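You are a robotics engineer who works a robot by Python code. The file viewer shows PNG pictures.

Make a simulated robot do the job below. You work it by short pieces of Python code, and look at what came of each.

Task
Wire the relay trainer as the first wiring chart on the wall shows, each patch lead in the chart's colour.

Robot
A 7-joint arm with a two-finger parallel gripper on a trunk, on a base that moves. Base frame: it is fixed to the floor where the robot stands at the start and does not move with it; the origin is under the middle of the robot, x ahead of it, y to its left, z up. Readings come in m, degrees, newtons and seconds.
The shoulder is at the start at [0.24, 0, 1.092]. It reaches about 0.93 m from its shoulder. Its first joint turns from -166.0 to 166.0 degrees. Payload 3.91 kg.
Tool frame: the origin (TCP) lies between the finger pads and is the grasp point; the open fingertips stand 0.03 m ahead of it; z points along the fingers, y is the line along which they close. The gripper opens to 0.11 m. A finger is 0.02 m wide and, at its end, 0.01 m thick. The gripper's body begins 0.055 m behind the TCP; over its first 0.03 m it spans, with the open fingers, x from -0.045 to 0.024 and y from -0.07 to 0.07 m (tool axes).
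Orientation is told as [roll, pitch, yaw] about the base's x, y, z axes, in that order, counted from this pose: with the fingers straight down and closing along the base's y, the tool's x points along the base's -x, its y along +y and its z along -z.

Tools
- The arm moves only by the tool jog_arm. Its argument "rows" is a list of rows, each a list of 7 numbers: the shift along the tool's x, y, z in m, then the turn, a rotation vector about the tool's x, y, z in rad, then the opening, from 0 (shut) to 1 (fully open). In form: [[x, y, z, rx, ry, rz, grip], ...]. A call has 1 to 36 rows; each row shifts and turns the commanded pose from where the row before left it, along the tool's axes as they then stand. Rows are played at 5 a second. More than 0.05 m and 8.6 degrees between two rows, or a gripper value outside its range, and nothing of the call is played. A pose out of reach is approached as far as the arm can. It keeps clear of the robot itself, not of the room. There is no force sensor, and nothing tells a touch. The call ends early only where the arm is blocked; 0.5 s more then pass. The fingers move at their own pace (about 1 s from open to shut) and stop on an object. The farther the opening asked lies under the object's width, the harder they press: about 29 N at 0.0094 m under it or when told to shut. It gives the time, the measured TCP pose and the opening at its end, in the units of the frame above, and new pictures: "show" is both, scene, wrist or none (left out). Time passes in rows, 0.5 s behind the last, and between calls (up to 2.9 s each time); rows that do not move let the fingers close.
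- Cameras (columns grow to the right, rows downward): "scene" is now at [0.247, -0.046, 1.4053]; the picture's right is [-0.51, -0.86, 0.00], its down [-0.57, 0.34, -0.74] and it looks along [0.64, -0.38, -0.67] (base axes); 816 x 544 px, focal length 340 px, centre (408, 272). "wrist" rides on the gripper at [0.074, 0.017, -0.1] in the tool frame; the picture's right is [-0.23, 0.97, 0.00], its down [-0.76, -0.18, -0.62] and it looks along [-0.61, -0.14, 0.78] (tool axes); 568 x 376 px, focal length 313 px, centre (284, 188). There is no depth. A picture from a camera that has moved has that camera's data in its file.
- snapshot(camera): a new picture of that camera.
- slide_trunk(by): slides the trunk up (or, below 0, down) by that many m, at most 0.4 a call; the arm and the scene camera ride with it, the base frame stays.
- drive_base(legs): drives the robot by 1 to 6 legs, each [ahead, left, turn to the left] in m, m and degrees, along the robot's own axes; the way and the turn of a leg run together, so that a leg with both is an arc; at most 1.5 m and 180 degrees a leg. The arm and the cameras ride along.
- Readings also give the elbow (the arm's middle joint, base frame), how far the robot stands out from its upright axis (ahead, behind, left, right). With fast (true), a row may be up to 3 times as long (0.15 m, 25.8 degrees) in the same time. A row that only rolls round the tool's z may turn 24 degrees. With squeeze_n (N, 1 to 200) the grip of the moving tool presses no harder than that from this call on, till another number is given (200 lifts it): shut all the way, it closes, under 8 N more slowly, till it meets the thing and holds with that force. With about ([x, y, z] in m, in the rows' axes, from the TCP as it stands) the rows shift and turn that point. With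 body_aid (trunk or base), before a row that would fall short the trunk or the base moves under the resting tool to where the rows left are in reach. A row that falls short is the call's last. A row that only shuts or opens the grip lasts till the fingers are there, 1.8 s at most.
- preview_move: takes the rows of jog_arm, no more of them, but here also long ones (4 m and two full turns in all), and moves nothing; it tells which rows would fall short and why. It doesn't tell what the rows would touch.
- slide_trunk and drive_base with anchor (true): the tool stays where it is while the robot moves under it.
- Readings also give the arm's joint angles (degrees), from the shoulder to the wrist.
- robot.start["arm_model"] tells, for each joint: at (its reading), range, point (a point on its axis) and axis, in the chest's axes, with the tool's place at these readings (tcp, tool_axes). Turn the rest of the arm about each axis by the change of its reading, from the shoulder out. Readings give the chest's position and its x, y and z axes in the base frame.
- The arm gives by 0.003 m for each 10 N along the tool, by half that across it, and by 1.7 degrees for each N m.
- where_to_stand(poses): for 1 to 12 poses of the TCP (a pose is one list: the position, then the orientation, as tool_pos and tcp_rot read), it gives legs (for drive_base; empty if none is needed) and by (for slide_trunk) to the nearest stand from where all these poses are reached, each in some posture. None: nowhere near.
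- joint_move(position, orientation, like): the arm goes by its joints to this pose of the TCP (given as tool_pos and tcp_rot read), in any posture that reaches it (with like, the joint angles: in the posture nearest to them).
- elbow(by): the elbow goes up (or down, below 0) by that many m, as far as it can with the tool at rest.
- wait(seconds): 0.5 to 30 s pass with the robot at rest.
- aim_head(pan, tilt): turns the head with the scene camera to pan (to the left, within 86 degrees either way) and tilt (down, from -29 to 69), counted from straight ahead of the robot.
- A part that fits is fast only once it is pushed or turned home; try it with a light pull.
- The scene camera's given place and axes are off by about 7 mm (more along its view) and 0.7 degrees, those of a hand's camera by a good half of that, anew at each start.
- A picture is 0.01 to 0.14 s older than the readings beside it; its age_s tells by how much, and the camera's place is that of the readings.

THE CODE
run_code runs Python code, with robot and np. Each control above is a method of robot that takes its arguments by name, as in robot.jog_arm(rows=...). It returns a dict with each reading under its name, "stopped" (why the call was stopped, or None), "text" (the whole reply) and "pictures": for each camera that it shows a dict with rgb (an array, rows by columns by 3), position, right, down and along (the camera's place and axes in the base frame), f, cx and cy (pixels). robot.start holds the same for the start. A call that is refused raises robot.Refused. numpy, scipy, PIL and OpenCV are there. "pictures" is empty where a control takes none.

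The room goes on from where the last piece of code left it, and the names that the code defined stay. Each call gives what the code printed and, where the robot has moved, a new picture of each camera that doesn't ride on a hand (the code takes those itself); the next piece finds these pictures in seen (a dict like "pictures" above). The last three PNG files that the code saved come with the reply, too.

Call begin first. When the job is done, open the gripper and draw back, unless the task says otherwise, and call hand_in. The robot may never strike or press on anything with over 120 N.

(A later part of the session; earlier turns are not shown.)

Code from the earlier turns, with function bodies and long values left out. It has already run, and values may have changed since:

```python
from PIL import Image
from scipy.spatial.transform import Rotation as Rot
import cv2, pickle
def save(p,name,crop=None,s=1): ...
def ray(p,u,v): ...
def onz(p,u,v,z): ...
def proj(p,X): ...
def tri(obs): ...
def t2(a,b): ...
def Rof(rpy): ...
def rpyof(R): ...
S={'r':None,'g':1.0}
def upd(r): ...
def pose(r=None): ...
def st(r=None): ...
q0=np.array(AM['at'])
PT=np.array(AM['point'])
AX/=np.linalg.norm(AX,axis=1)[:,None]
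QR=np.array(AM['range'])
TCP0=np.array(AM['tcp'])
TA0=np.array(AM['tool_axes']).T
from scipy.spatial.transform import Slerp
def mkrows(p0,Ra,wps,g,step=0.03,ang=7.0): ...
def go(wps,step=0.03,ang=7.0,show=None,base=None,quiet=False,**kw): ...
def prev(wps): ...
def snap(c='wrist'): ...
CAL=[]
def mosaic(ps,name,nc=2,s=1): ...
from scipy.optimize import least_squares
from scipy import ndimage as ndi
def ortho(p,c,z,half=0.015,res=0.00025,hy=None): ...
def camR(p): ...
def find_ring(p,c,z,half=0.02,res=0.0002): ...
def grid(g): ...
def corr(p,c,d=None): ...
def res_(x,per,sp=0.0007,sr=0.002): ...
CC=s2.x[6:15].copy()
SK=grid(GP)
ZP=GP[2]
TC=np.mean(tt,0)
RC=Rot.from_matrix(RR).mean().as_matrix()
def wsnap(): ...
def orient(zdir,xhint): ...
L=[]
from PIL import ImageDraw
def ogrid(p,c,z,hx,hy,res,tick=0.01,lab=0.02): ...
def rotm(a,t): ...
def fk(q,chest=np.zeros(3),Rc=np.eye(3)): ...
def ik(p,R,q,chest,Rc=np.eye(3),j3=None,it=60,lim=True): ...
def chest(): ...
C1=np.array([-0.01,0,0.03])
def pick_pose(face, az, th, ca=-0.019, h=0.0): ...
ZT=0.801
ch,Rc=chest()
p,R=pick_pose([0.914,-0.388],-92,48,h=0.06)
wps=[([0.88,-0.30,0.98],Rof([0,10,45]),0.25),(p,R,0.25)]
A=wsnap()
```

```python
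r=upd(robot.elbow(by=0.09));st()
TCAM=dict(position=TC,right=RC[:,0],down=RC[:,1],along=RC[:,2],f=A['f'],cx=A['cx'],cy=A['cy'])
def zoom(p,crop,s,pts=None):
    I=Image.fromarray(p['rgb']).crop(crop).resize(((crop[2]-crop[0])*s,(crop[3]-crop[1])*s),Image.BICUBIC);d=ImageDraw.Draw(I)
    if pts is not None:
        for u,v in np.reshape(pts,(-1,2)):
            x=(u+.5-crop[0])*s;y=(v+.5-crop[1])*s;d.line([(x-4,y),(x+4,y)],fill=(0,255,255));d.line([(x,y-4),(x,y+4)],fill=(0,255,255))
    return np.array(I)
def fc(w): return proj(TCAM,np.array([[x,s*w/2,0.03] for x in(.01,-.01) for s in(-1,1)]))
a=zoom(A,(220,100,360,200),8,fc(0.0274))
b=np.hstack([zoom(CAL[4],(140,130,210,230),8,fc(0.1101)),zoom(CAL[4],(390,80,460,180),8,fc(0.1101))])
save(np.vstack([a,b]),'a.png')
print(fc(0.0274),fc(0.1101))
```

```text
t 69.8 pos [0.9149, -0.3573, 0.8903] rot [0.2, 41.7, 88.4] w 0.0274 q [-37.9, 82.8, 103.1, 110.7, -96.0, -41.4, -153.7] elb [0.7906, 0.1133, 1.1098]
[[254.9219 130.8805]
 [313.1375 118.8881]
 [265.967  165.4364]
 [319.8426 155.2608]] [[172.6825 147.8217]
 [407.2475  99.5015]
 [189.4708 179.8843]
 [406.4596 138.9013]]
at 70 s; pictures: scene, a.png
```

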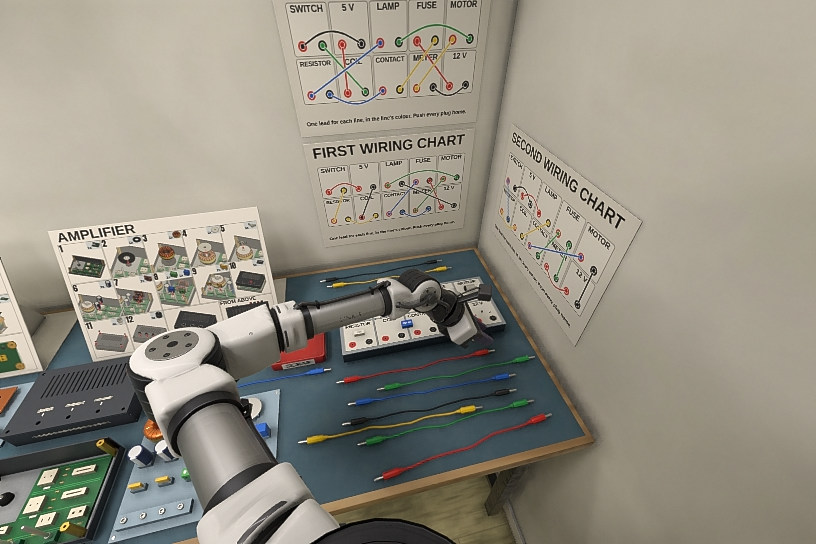

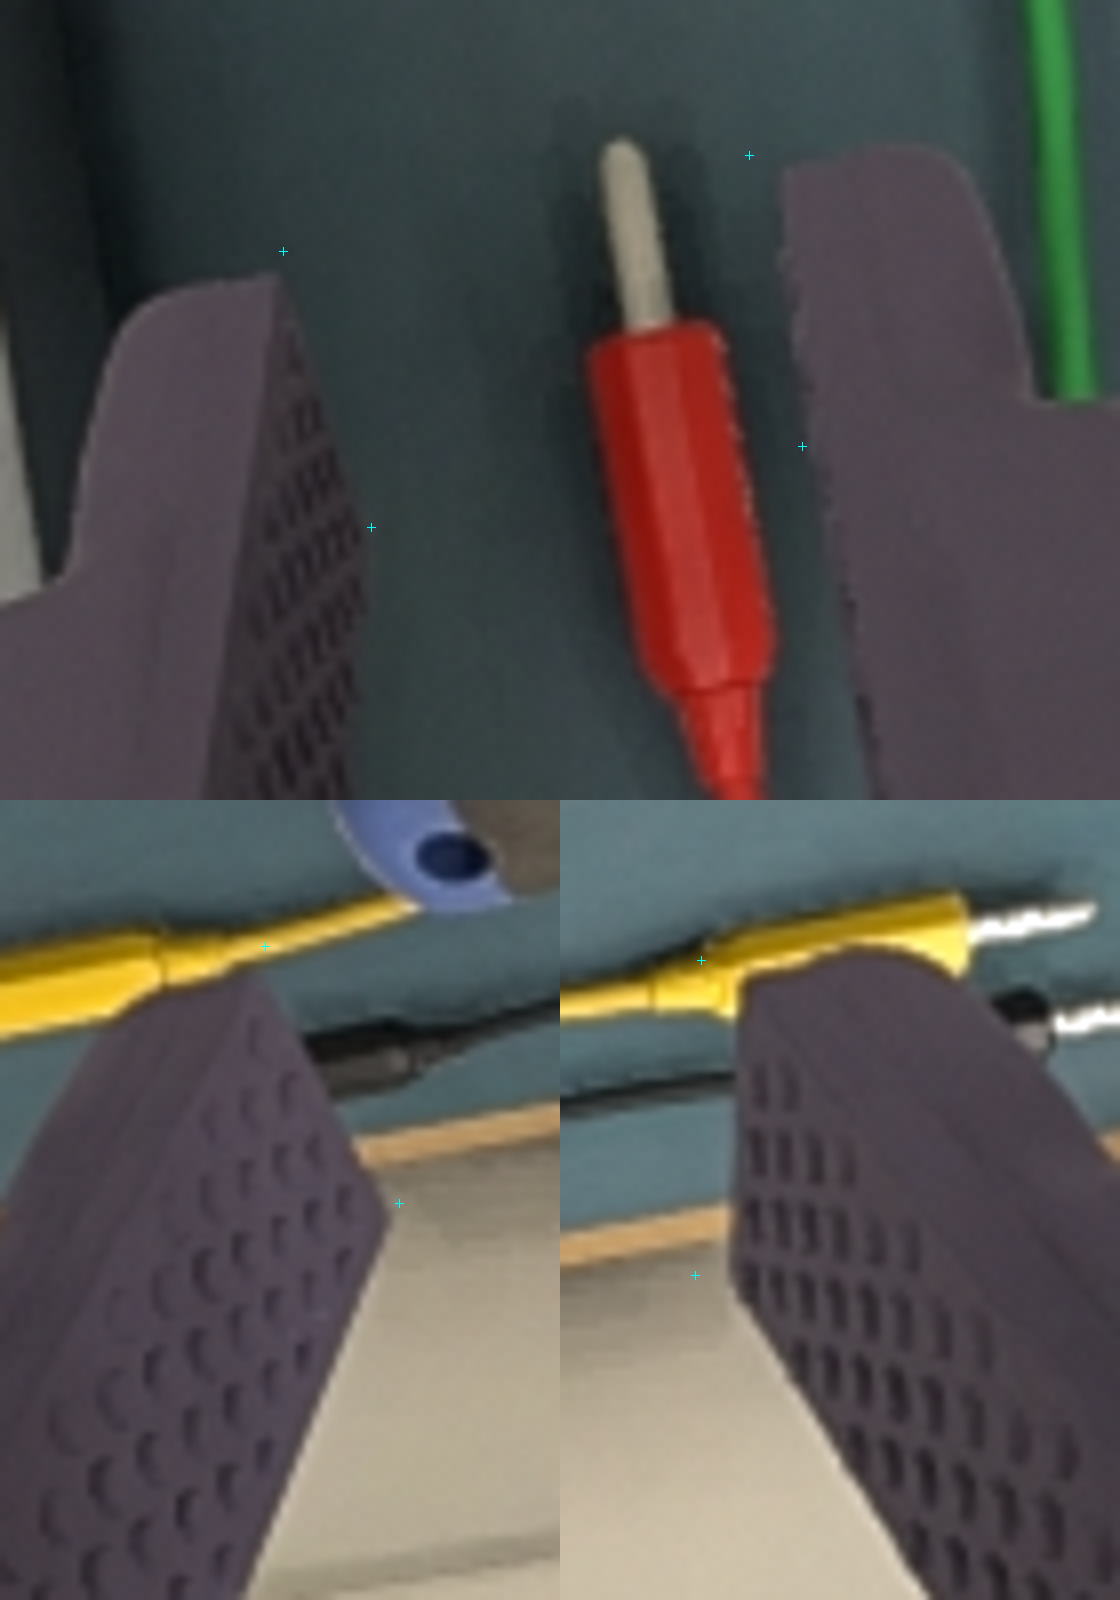

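```python
USED=set()
def moved(p,d):
    R=Rot.from_rotvec(d[3:]).as_matrix()@camR(p);q=dict(p)
    q.update(position=p['position']+d[:3],right=R[:,0],down=R[:,1],along=R[:,2])
    Rt=R@RC.T;q['toolc']=(q['position']-Rt@TC,Rt);return q
def locate(p,verbose=True,sp=0.001,sr=0.0015):
    o={}
    for k,c in SK.items():
        if k in USED: continue
        f=find_ring(p,c,ZP)
        if f is not None and np.linalg.norm(f[1]-c[:2])<0.009:o[k]=f
    if not o:
        if verbose:print('no rings')
        p=moved(p,np.zeros(6));p['rings']=[];return p
    X=np.array([SK[k] for k in o]);U=np.array([f[0] for f in o.values()])
    def rs(d): return np.r_[((proj(moved(p,d),X)-U)/0.12).ravel(),d/np.array([sp]*3+[sr]*3)]
    s=least_squares(rs,np.zeros(6),loss='soft_l1',x_scale=1e-3,f_scale=2)
    q=moved(p,s.x);q['rings']=list(o)
    if verbose:print('rings',list(o),'corr mm/mrad',np.round(s.x*1000,2),'max res px',np.round(np.abs(s.fun[:-6]).max()*.12,2))
    return q
AL=locate(A);V=[AL]+[locate(corr(CAL[i],CC)) for i in (5,6,13)]+[locate(L[5])]
mosaic([ogrid(p,[0.914,-0.38],0.8065,0.012,0.035,0.00007,tick=0.002,lab=0.01) for p in V],'a.png',nc=1)
for p in V:print(p['position'])
```

```text
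rings ['F8', 'F9', 'B7', 'B8', 'B9'] corr mm/mrad [-0.89  0.04  0.52 -0.41  0.78  1.15] max res px 0.07
rings ['F5', 'F6', 'F7', 'B4', 'B5', 'B6', 'B7', 'B8', 'B9'] corr mm/mrad [-0.66  0.27  0.2   0.25  1.14 -0.21] max res px 0.04
rings ['F5', 'F6', 'F7', 'F8', 'F9', 'B5', 'B7', 'B8', 'B9'] corr mm/mrad [ 0.09  0.21 -1.03 -0.81  0.65  0.1 ] max res px 0.09
rings ['F0', 'F1', 'F2', 'F3', 'F4', 'F5', 'F6', 'F7', 'F8', 'F9', 'B2', 'B3', 'B4', 'B5', 'B6', 'B7', 'B8'] corr mm/mrad [ 0.53 -0.44 -0.22 -0.87 -0.21  0.57] max res px 0.07
rings ['F1', 'F2', 'F3', 'F4', 'F5', 'F6', 'F7', 'F8', 'F9'] corr mm/mrad [-1.03  0.63 -0.97  0.13  1.24  1.41] max res px 0.06
[ 0.9013 -0.3457  1.0165]
[ 0.9788 -0.1645  1.0257]
[ 0.9612 -0.2073  1.0048]
[ 0.8711 -0.2557  1.1374]
[ 0.7021 -0.2352  1.1179]
at 70 s; pictures: a.png
```

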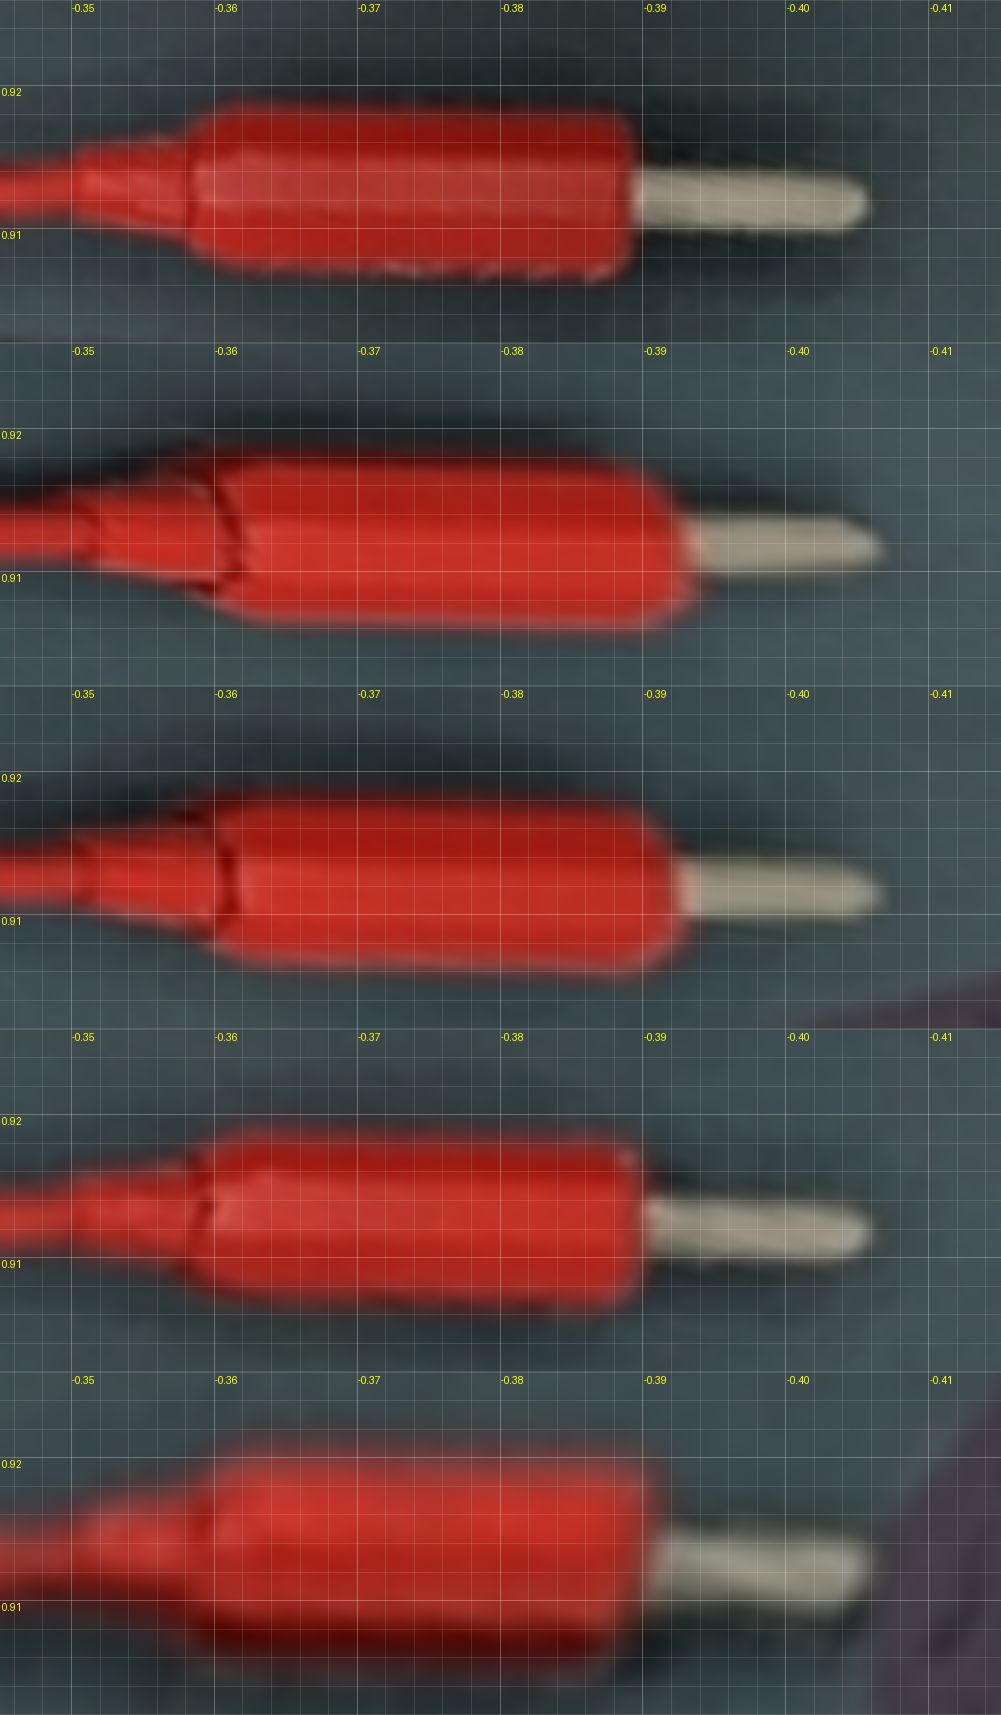

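```python
ZT=0.8012;ZA=ZT+0.0055
def look(verbose=False):
    return locate(wsnap(),verbose)
def servo(p,R,tol=0.0003,n=3,step=0.01,P=None):
    for i in range(n+1):
        if P is None:P=look()
        t,Rt=P['toolc'];e=p-t;er=np.degrees(Rot.from_matrix(R@Rt.T).as_rotvec())
        print('  err mm',np.round(e*1000,2),'deg',np.round(er,2),len(P['rings']),'rings')
        if i==n or (np.linalg.norm(e)<tol and np.linalg.norm(er)<0.4):break
        r=go([(p,R)],step=step,base=(t,Rt),quiet=True);P=None
        if r['stopped']:return look()
    return P
face=[0.912,-0.3888];az=-91.5;th=48
P=servo(*pick_pose(face,az,th,h=0.015),tol=0.001,n=2);st()
save(P,'a.png',s=2);save(snap('scene'),'b.png',(380,260,560,400),6)
```

```text
err mm [ -2.64  -0.56 -45.74] deg [-0.25 -0.11  0.33] 5 rings
  err mm [-0.49 -0.27  0.38] deg [ 0.29 -0.16  0.35] 3 rings
  err mm [-0.15  0.03 -0.45] deg [-0.12 -0.02 -0.07] 3 rings
t 71.8 pos [0.9122, -0.3568, 0.8451] rot [0.1, 41.8, 88.7] w 0.0274 q [-37.5, 79.6, 107.0, 108.8, -92.4, -38.6, -153.0] elb [0.7931, 0.1076, 1.0841]
at 72 s; pictures: scene, a.png, b.png
```

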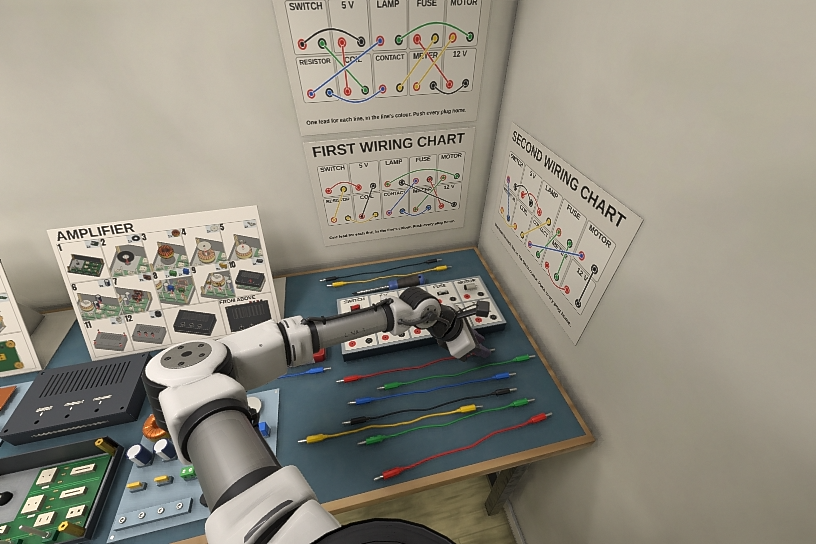

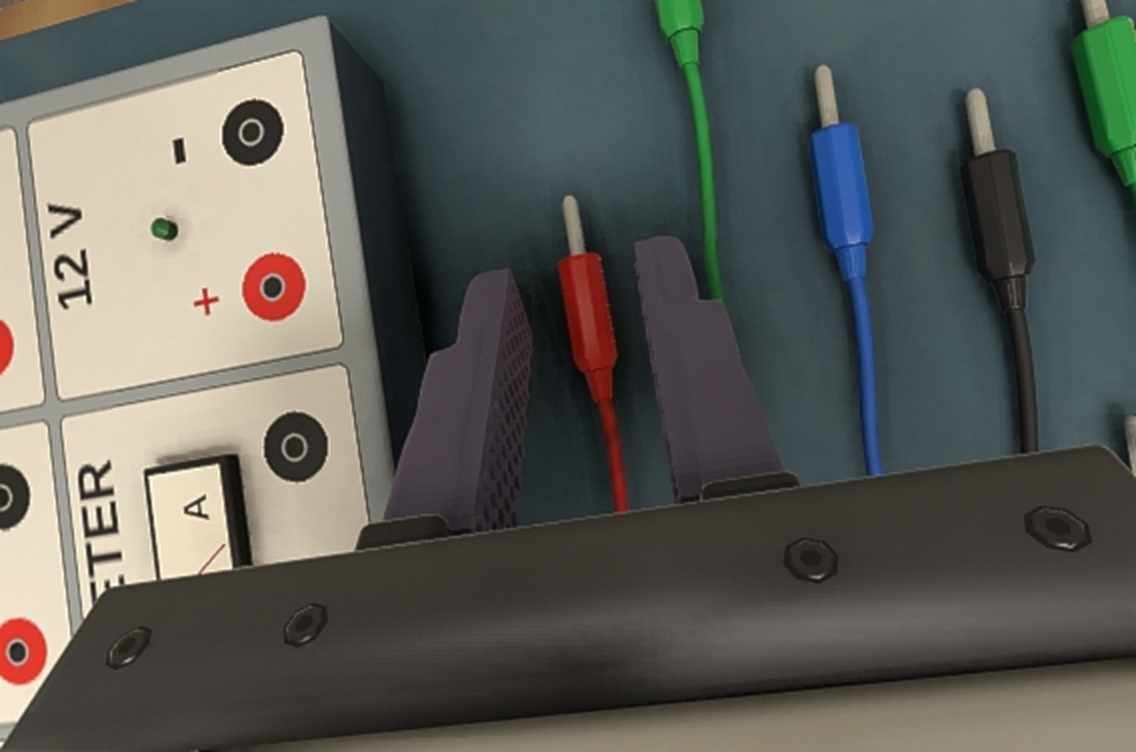

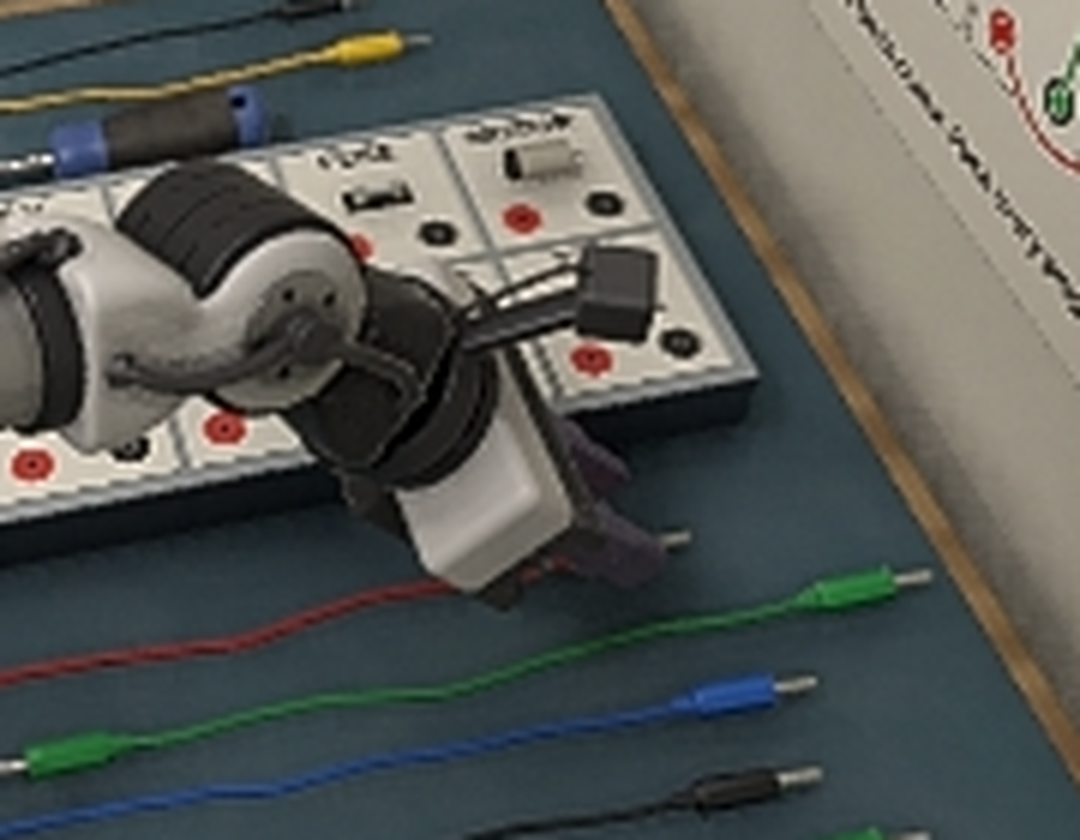

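```python
P=servo(*pick_pose(face,az,th,h=0.0007),tol=0.0004,n=2,step=0.005,P=P);G0=P
def grip(w,n=1,**kw):
    g=min(1,w/0.11);r=upd(robot.jog_arm(rows=[[0,0,0,0,0,0,g]]*n,**kw));S['g']=g;return r
r=grip(0,2);st();G1=look(True)
def rel(d,step=0.01,**kw):
    p,R=pose();return go([(p+np.array(d),R)],step=step,**kw)
rel([0,0,0.03]);G2=look(True)
mosaic([zoom(p,(220,60,360,220),4) for p in (G0,G1,G2)],'a.png',nc=3)
print(G0['toolc'][0],G1['toolc'][0],G2['toolc'][0])
```

```text
err mm [ -0.15   0.03 -14.75] deg [-0.12 -0.02 -0.07] 3 rings
  err mm [-0.05 -0.01  0.22] deg [-0.23 -0.1  -0.17] 3 rings
t 73.9 pos [0.9126, -0.3558, 0.8301] rot [-0.2, 41.9, 88.4] w 0.0094 q [-37.1, 78.8, 108.5, 107.8, -91.8, -37.1, -152.2] elb [0.7877, 0.1052, 1.0785]
rings ['F7', 'F8', 'F9'] corr mm/mrad [ 0.54 -0.05 -0.35  0.17 -0.08  0.03] max res px 0.02
t 75.0 pos [0.9122, -0.3555, 0.8609] rot [-0.2, 41.8, 88.5] w 0.0094 q [-37.6, 81.9, 106.0, 110.2, -93.9, -38.6, -154.0] elb [0.7919, 0.1115, 1.0954]
rings ['F7', 'F8', 'F9', 'B7', 'B8', 'B9'] corr mm/mrad [ 0.73  0.38 -0.55 -0.18  0.26  0.61] max res px 0.05
[ 0.9129 -0.3572  0.8307] [ 0.9128 -0.3573  0.8304] [ 0.9128 -0.3567  0.8612]
at 75 s; pictures: scene, a.png
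```

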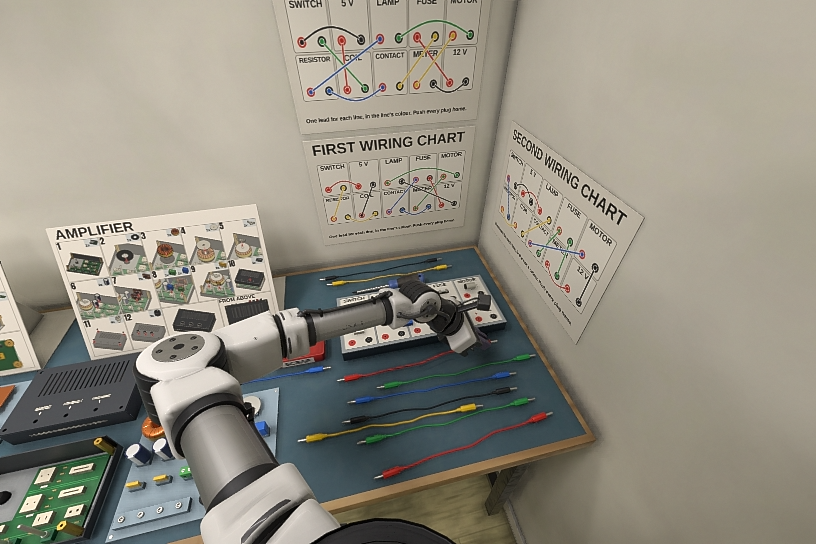

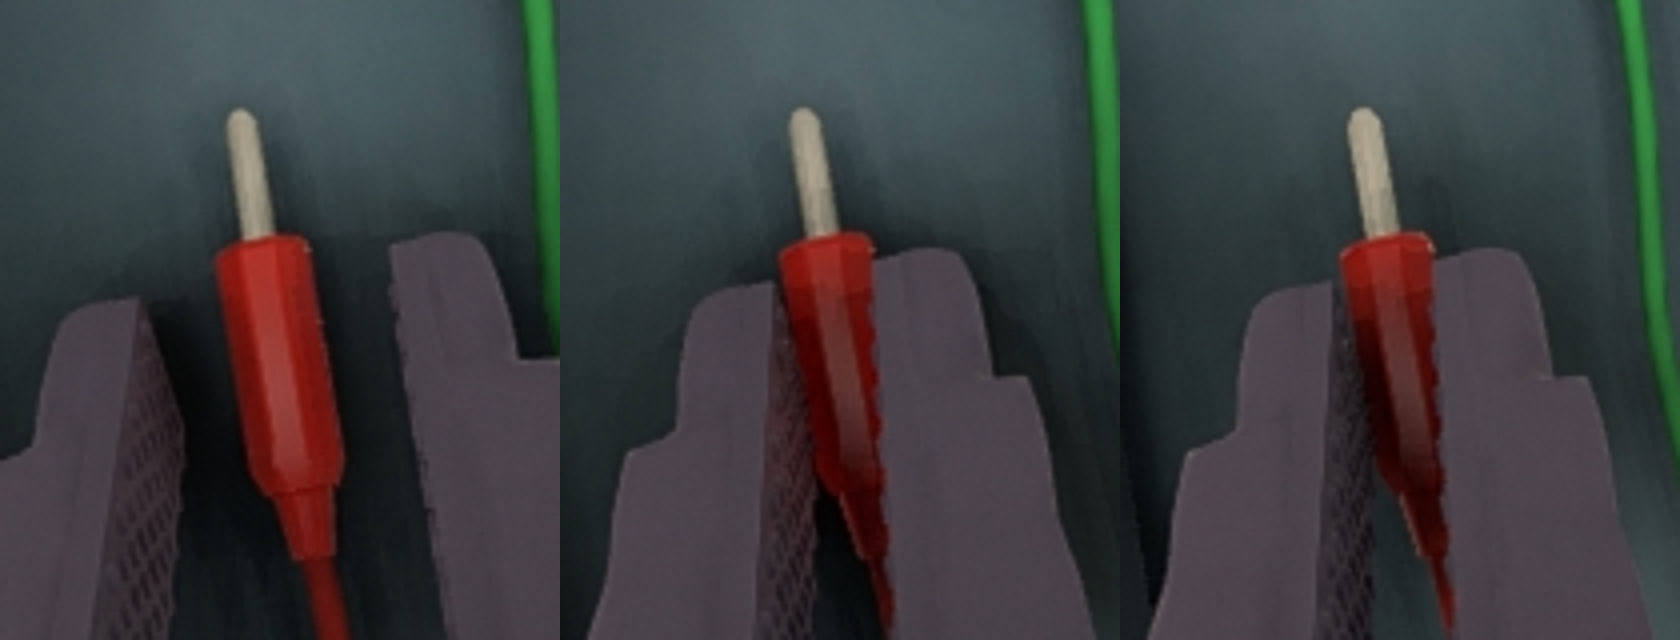

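```python
def patch(p,c,a,b,ra,rb,res=0.0001):
    A_=np.arange(ra[0],ra[1],res);B_=np.arange(rb[0],rb[1],res)
    X=np.array(c)+A_[:,None,None]*np.array(a)+B_[None,:,None]*np.array(b)
    uv=proj(p,X).astype(np.float32)
    return cv2.remap(p['rgb'],uv[...,0],uv[...,1],cv2.INTER_CUBIC),A_,B_
def pin_fit(p,tip,a,b):
    # finds the bare pin near the guess (tip, a = axis, b = across, both in the plane of the pin)
    im,A_,B_=patch(p,tip,a,b,(-0.016,0.007),(-0.007,0.007));g=im[...,0].astype(float)*0.5+im[...,1]*0.5
    g=ndi.gaussian_filter(g,2)
    bg=np.median(np.r_[g[:,:10].ravel(),g[:,-10:].ravel()]);fg=np.percentile(g[30:120],85)
    m=g>(bg+fg)/2;lab,n=ndi.label(m);cnt=np.bincount(lab[30:130,35:105].ravel(),minlength=n+1);cnt[0]=0
    m=lab==cnt.argmax();rows=np.where(m.any(1))[0];e=rows.max()
    rr=np.arange(max(0,e-110),e-25);cen=np.array([B_[m[i]].mean() for i in rr if m[i].any()]);rr=np.array([i for i in rr if m[i].any()])
    k=np.polyfit(A_[rr],cen,1);wd=np.mean([m[i].sum() for i in rr])*0.1
    at=A_[e]+0.00005
    return np.array(tip)+at*np.array(a)+np.polyval(k,at-0.005)*np.array(b),dict(da=round(at*1000,2),db=round(np.polyval(k,at)*1000,2),ang=round(np.degrees(k[0]),1),width=round(wd,1))
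H={}
def inhand(G1,G2,face,az):
    t,R=G1['toolc'];y=R[:,1];a=np.cross(y,[0,0,1.]);a/=np.linalg.norm(a)
    a0=np.array([np.cos(np.radians(az)),np.sin(np.radians(az)),0])
    if a@a0<0:a=-a
    q=dict(G1);q['rgb']=G2['rgb'];b=np.cross([0,0,1.],a)
    tip,info=pin_fit(q,np.array([*face,ZA])+0.017*a0,a,b)
    H['tip']=R.T@(tip-t);H['a']=R.T@a;print('in hand',H['tip'],H['a'],info,'px',proj(TCAM,H['tip']))
inhand(G1,G2,face,az)
def ins_pose(k,h,yaw=0,off=(0,0)):
    a=H['a'];y=np.array([0,1.,0]);y=y-a*(a@y);y/=np.linalg.norm(y)
    Mt=np.stack([a,y,np.cross(a,y)],1)
    aw=np.array([0,0,-1.]);yw=np.array([-np.sin(np.radians(yaw)),np.cos(np.radians(yaw)),0])
    R=np.stack([aw,yw,np.cross(aw,yw)],1)@Mt.T
    return SK[k]+[off[0],off[1],h]-R@H['tip'],R
p1,R1=ins_pose('B2',0.06)
print(p1,rpyof(R1))
p,R=pose();Rm=Slerp([0,1],Rot.from_matrix([R,R1]))(0.5).as_matrix()
wps=[([0.92,-0.29,0.94],R),([0.96,-0.22,0.96],Rm),(p1,R1)]
prev(wps)
go(wps[:2],step=0.02)
save(snap('scene'),'b.png',(280,200,560,420),5);save(wsnap(),'a.png',s=2)
```

```text
in hand [0.0204 0.0005 0.0502] [ 0.7441 -0.      0.6681] {'da': np.float64(0.25), 'db': np.float64(-0.29), 'ang': np.float64(-0.2), 'width': np.float64(4.0)} px [279.858  86.535]
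[ 1.0439 -0.1647  0.9447] [  0.     -48.0818  -0.    ]
every row is in reach
t 78.4 pos [0.9604, -0.2215, 0.9591] rot [-19.3, -2.8, 45.5] w 0.0094 q [-44.1, 105.0, 100.2, 118.5, -85.7, -58.6, -122.0] elb [0.765, 0.1413, 1.2434]
at 79 s; pictures: scene, b.png, a.png
```

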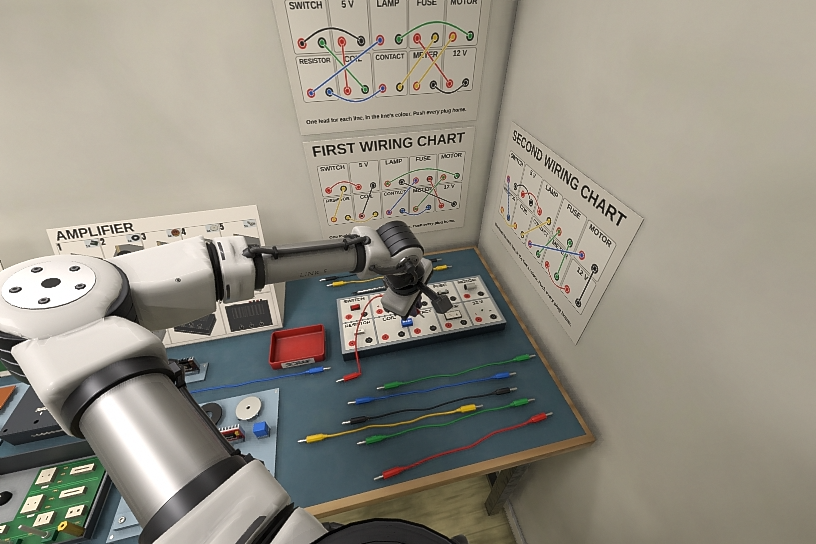

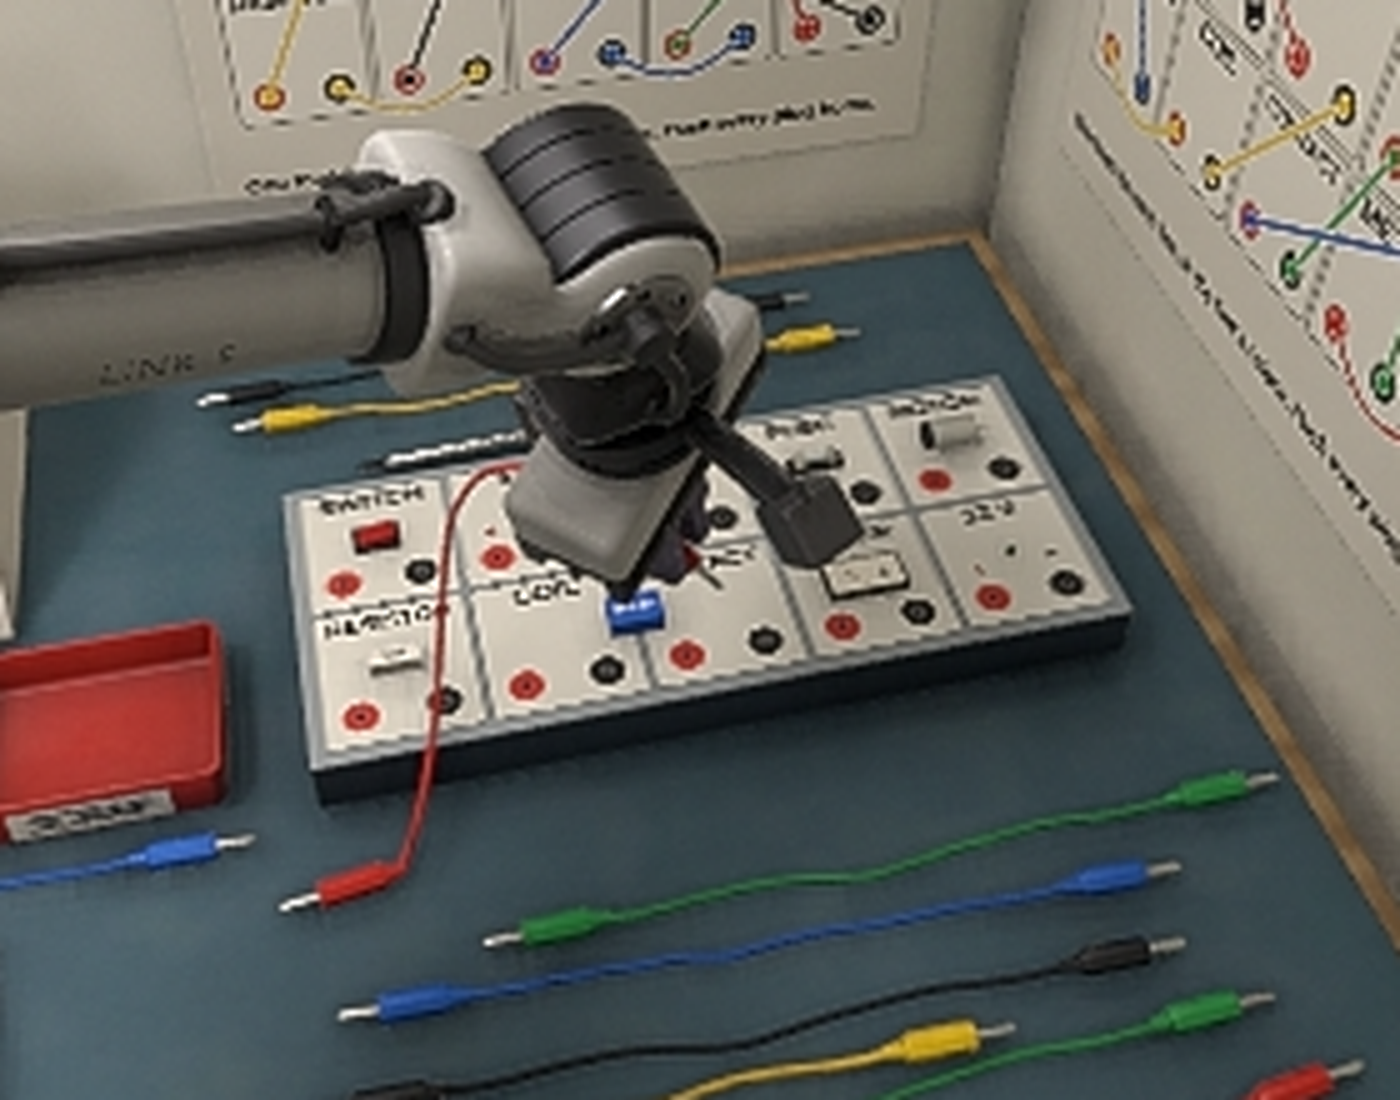

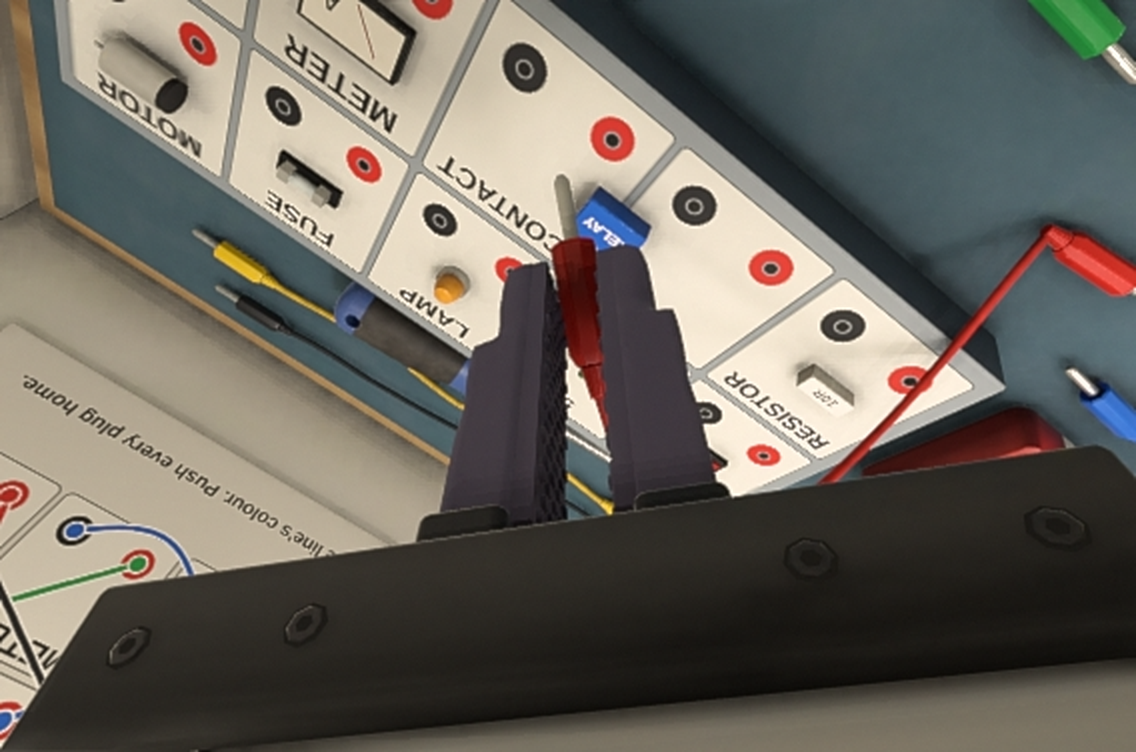

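```python
p1,R1=ins_pose('B2',0.035)
go([(p1,R1)],step=0.02)
P=servo(*ins_pose('B2',0.010),tol=0.0003,n=2)
def tipw(P): t,R=P['toolc'];return t+R@H['tip']
def iview(P,k): return zoom(P,(210,30,350,190),5,[proj(P,SK[k]),proj(TCAM,H['tip'])])
st();print(tipw(P)-SK['B2'])
save(snap('scene'),'b.png',(280,200,560,420),5);save(P,'a.png',s=2);save(iview(P,'B2'),'c.png')
```

```text
t 81.1 pos [1.0425, -0.1646, 0.918] rot [0.0, -48.1, -0.1] w 0.0094 q [-40.5, 105.7, 117.3, 119.7, -34.4, -59.3, -106.0] elb [0.7783, 0.1233, 1.2403]
  err mm [ -0.02  -0.34 -24.31] deg [-0.02  0.01  0.03] 4 rings
  err mm [-0.1  -0.9  -0.49] deg [0.04 0.05 0.01] 6 rings
  err mm [-1.18  0.73 -0.14] deg [ 0.04 -0.08  0.04] 6 rings
t 82.9 pos [1.0443, -0.1663, 0.8953] rot [-0.1, -48.0, 0.1] w 0.0094 q [-39.4, 102.8, 119.4, 118.2, -31.2, -59.6, -107.2] elb [0.7832, 0.1181, 1.2225]
[ 0.0011 -0.0008  0.0101]
at 83 s; pictures: scene, b.png, a.png, c.png
```

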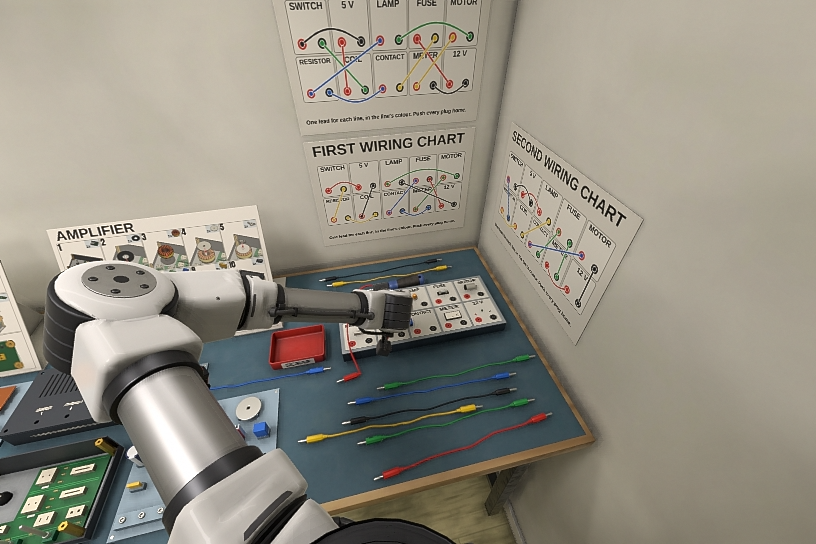

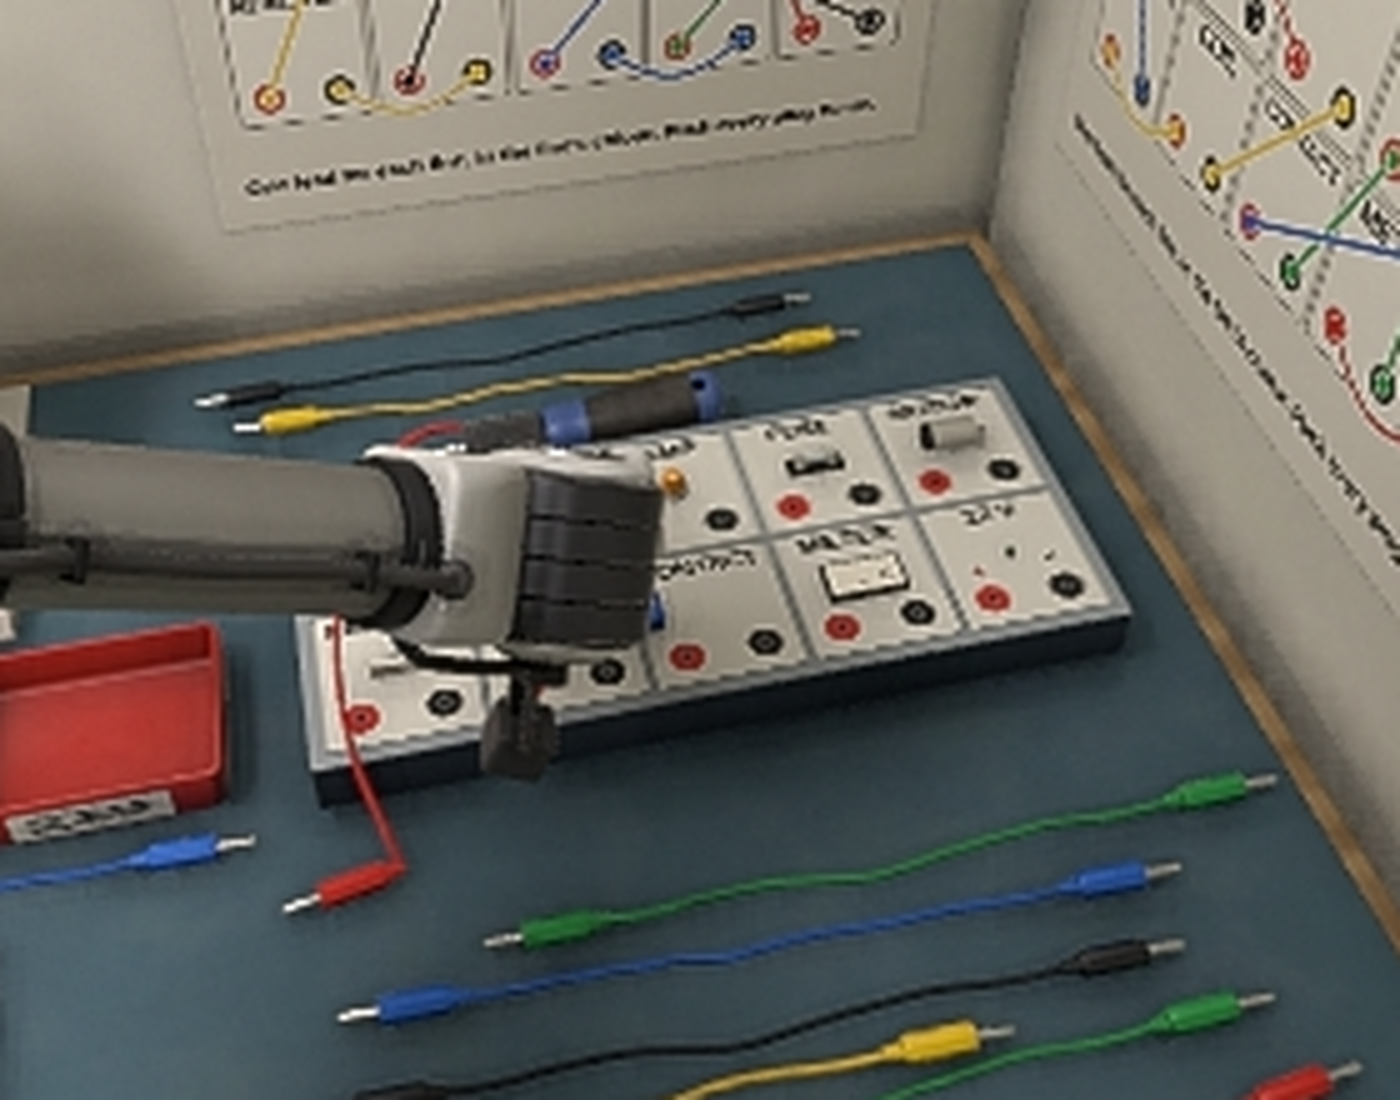

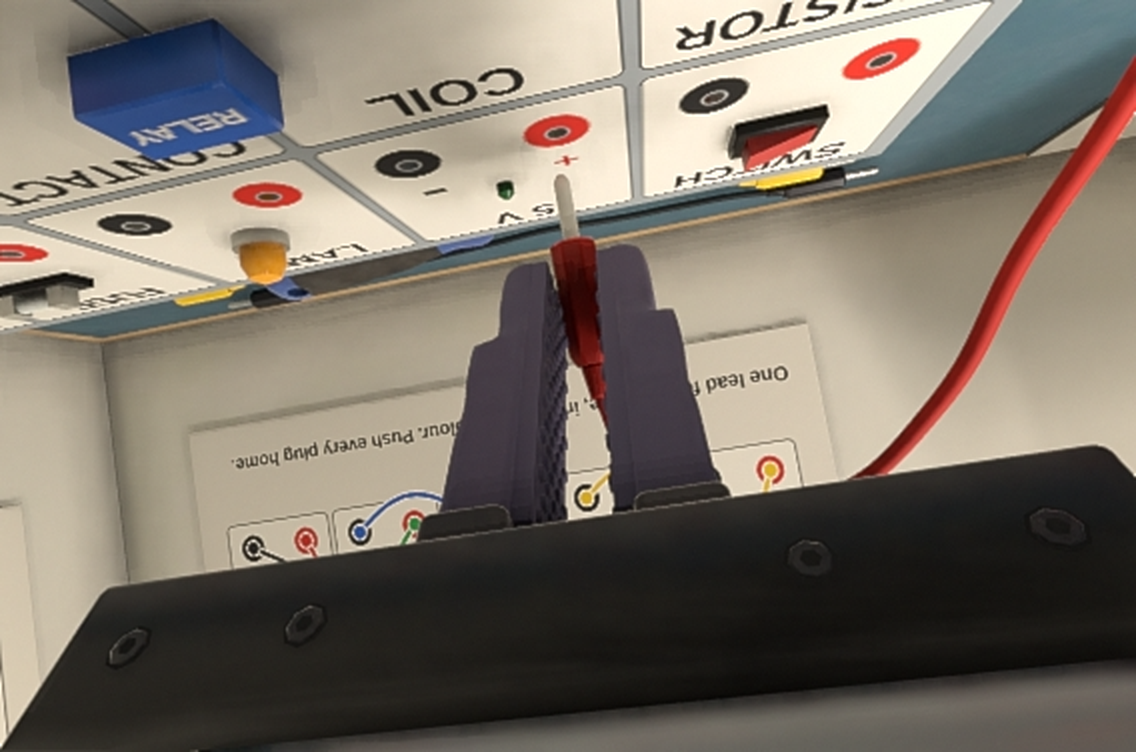

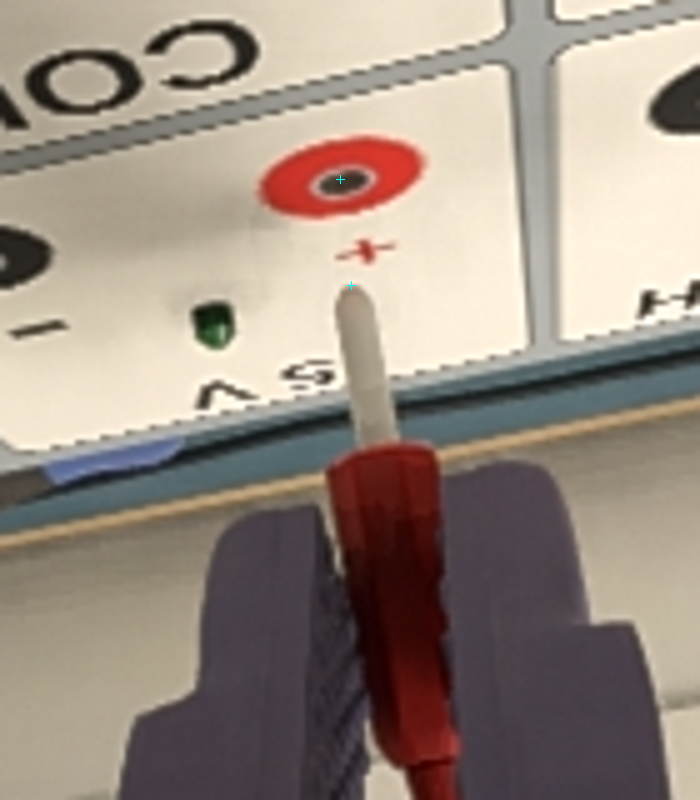

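```python
def resid(P):
    for k in P['rings']:
        f=find_ring(P,SK[k],ZP)
        if f: print('   ',k,np.round(f[0]-proj(P,SK[k]),2),np.round((f[1]-SK[k][:2])*1000,2),round(f[2]*1000,1))
resid(P)
for i in range(3):
    upd(robot.wait(seconds=0.5));Q=look(True);print(tipw(Q)-SK['B2'],S['r']['tool_pos'],Q['toolc'][0])
resid(Q)
```

```text
B0 [-0.03  0.03] [ 0.03 -0.  ] 15.9
    B1 [ 0.05 -0.03] [-0.02  0.02] 15.9
    B2 [-0.17  0.04] [-0.   -0.09] 16.1
    B3 [ 0.18 -0.07] [-0.03  0.11] 16.0
    B4 [-0.06  0.01] [-0.01 -0.03] 16.0
    B5 [-0.02  0.02] [ 0.01 -0.03] 16.0
rings ['B0', 'B1', 'B2', 'B3', 'B4', 'B5'] corr mm/mrad [-0.15  0.43  0.39 -1.21 -0.08  1.07] max res px 0.19
[ 0.0011 -0.0007  0.0101] [1.0442, -0.1662, 0.8953] [ 1.0451 -0.1653  0.8949]
rings ['B0', 'B1', 'B2', 'B3', 'B4', 'B5'] corr mm/mrad [-0.06  0.36  0.39 -1.2  -0.09  1.06] max res px 0.18
[ 0.0011 -0.0006  0.0101] [1.0442, -0.1662, 0.8953] [ 1.0451 -0.1652  0.8949]
rings ['B0', 'B1', 'B2', 'B3', 'B4', 'B5'] corr mm/mrad [-0.15  0.36  0.4  -1.25 -0.08  1.02] max res px 0.18
[ 0.0011 -0.0006  0.0101] [1.0442, -0.1662, 0.8953] [ 1.0451 -0.1652  0.8949]
    B0 [-0.02  0.04] [0.04 0.  ] 15.9
    B1 [ 0.04 -0.02] [-0.01  0.02] 15.9
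    B2 [-0.2   0.04] [-0.01 -0.1 ] 16.1
    B3 [ 0.19 -0.07] [-0.03  0.11] 16.0
    B4 [-0.05  0.  ] [-0.01 -0.02] 16.0
    B5 [-0.02  0.  ] [-0.   -0.01] 16.0
at 84 s; pictures: scene
```

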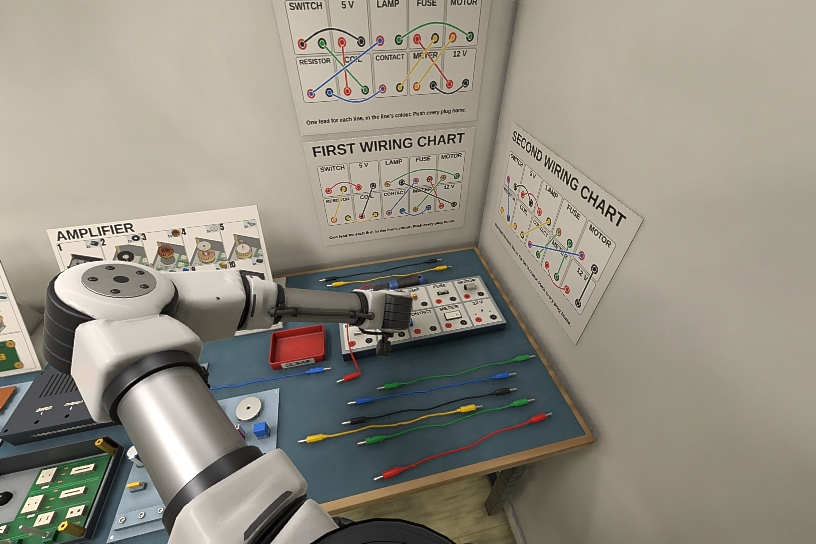

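```python
def nudge(d,P,n=1,rot=None):
    R=P['toolc'][1];d=R.T@np.array(d)/n;rv=np.zeros(3) if rot is None else R.T@np.array(rot)/n
    return upd(robot.jog_arm(rows=[[*map(float,d),*map(float,rv),S['g']]]*n))
last=tipw(Q)
for d in [(0,0,0),(0,0,0),(-0.001,0,0),(0,0.0006,0),(0,0,-0.002),(0,0,-0.002),(0,0,0),(0,0,0.002)]:
    nudge(d,Q);Q=look();t=tipw(Q);print(np.array(d)*1000,'->',np.round((t-last)*1000,2),' at',np.round((t-SK['B2'])*1000,2),S['r']['joint angles'],S['r']['chest position']);last=t
```

```text
[0 0 0] -> [-0.01  0.   -0.  ]  at [ 1.08 -0.64 10.13] [-39.4, 102.8, 119.4, 118.2, -31.2, -59.6, -107.2] [0.3896, -0.0794, 1.1591]
[0 0 0] -> [ 0.02 -0.01 -0.  ]  at [ 1.1  -0.65 10.13] [-39.4, 102.8, 119.4, 118.2, -31.2, -59.6, -107.2] [0.3896, -0.0794, 1.1591]
[-1.  0.  0.] -> [-0.93  0.18 -0.01]  at [ 0.17 -0.46 10.12] [-39.5, 102.8, 119.4, 118.4, -31.1, -59.7, -107.2] [0.3896, -0.0794, 1.159]
[0.  0.6 0. ] -> [-0.92  0.34 -0.07]  at [-0.75 -0.13 10.04] [-39.6, 102.8, 119.4, 118.6, -31.0, -59.8, -107.3] [0.3896, -0.0794, 1.1591]
[ 0.  0. -2.] -> [ 0.17  1.15 -2.39]  at [-0.58  1.03  7.66] [-39.7, 102.5, 119.6, 118.4, -30.7, -59.7, -107.3] [0.3896, -0.0794, 1.159]
[ 0.  0. -2.] -> [ 0.44 -1.26 -2.17]  at [-0.14 -0.23  5.49] [-39.1, 102.6, 120.2, 118.1, -30.4, -59.5, -108.0] [0.3899, -0.0796, 1.1599]
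[0 0 0] -> [-0.08  0.07  0.42]  at [-0.22 -0.16  5.91] [-39.1, 102.7, 120.2, 118.1, -30.5, -59.5, -108.0] [0.3899, -0.0795, 1.1598]
[0. 0. 2.] -> [0.1  0.27 2.41]  at [-0.12  0.11  8.31] [-39.3, 102.9, 119.9, 118.3, -30.8, -59.5, -107.8] [0.3899, -0.0795, 1.1598]
at 88 s; pictures: scene
```

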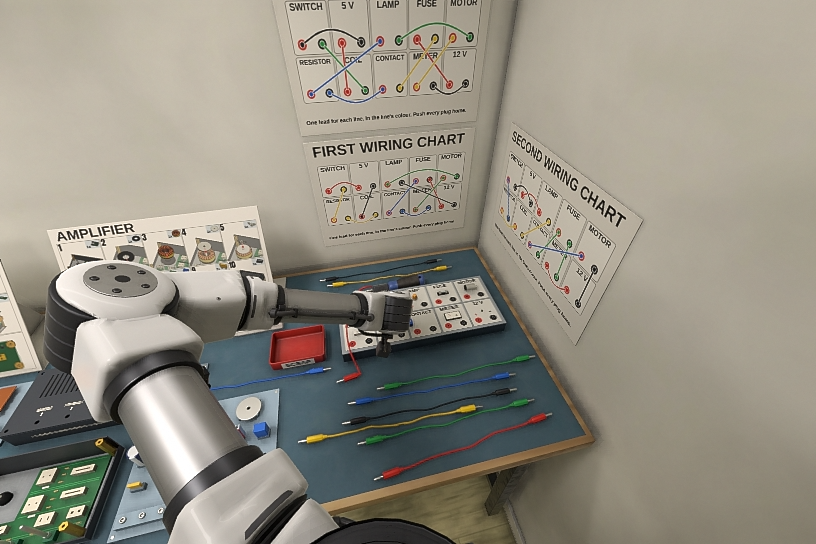

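```python
c=np.array([0.0,0.0,0.0082])
def down(k,h,P,c,n=2,K=0.35,off=(0,0)):
    d=np.array([off[0],off[1],h])-c;r=nudge(d,P,n);c=c+d;P=look();t=tipw(P)-SK[k]
    print(f'h {h*1000:.1f}: tip at',np.round(t*1000,2),'cmd',np.round(c*1000,2),len(P['rings']),'rings, w',r['grip_width'])
    return P,c+K*(t-c)*np.array([1,1,1])
V=[]
Q,c=down('B2',0.002,Q,c);V.append(iview(Q,'B2'))
Q,c=down('B2',-0.004,Q,c,n=3,K=0);V.append(iview(Q,'B2'))
mosaic(V,'a.png')
```

```text
h 2.0: tip at [-0.11 -0.02  1.58] cmd [0. 0. 2.] 5 rings, w 0.0094
h -4.0: tip at [ 0.02  0.25 -4.04] cmd [ 0.  0. -4.] 5 rings, w 0.0094
at 90 s; pictures: scene, a.png
```

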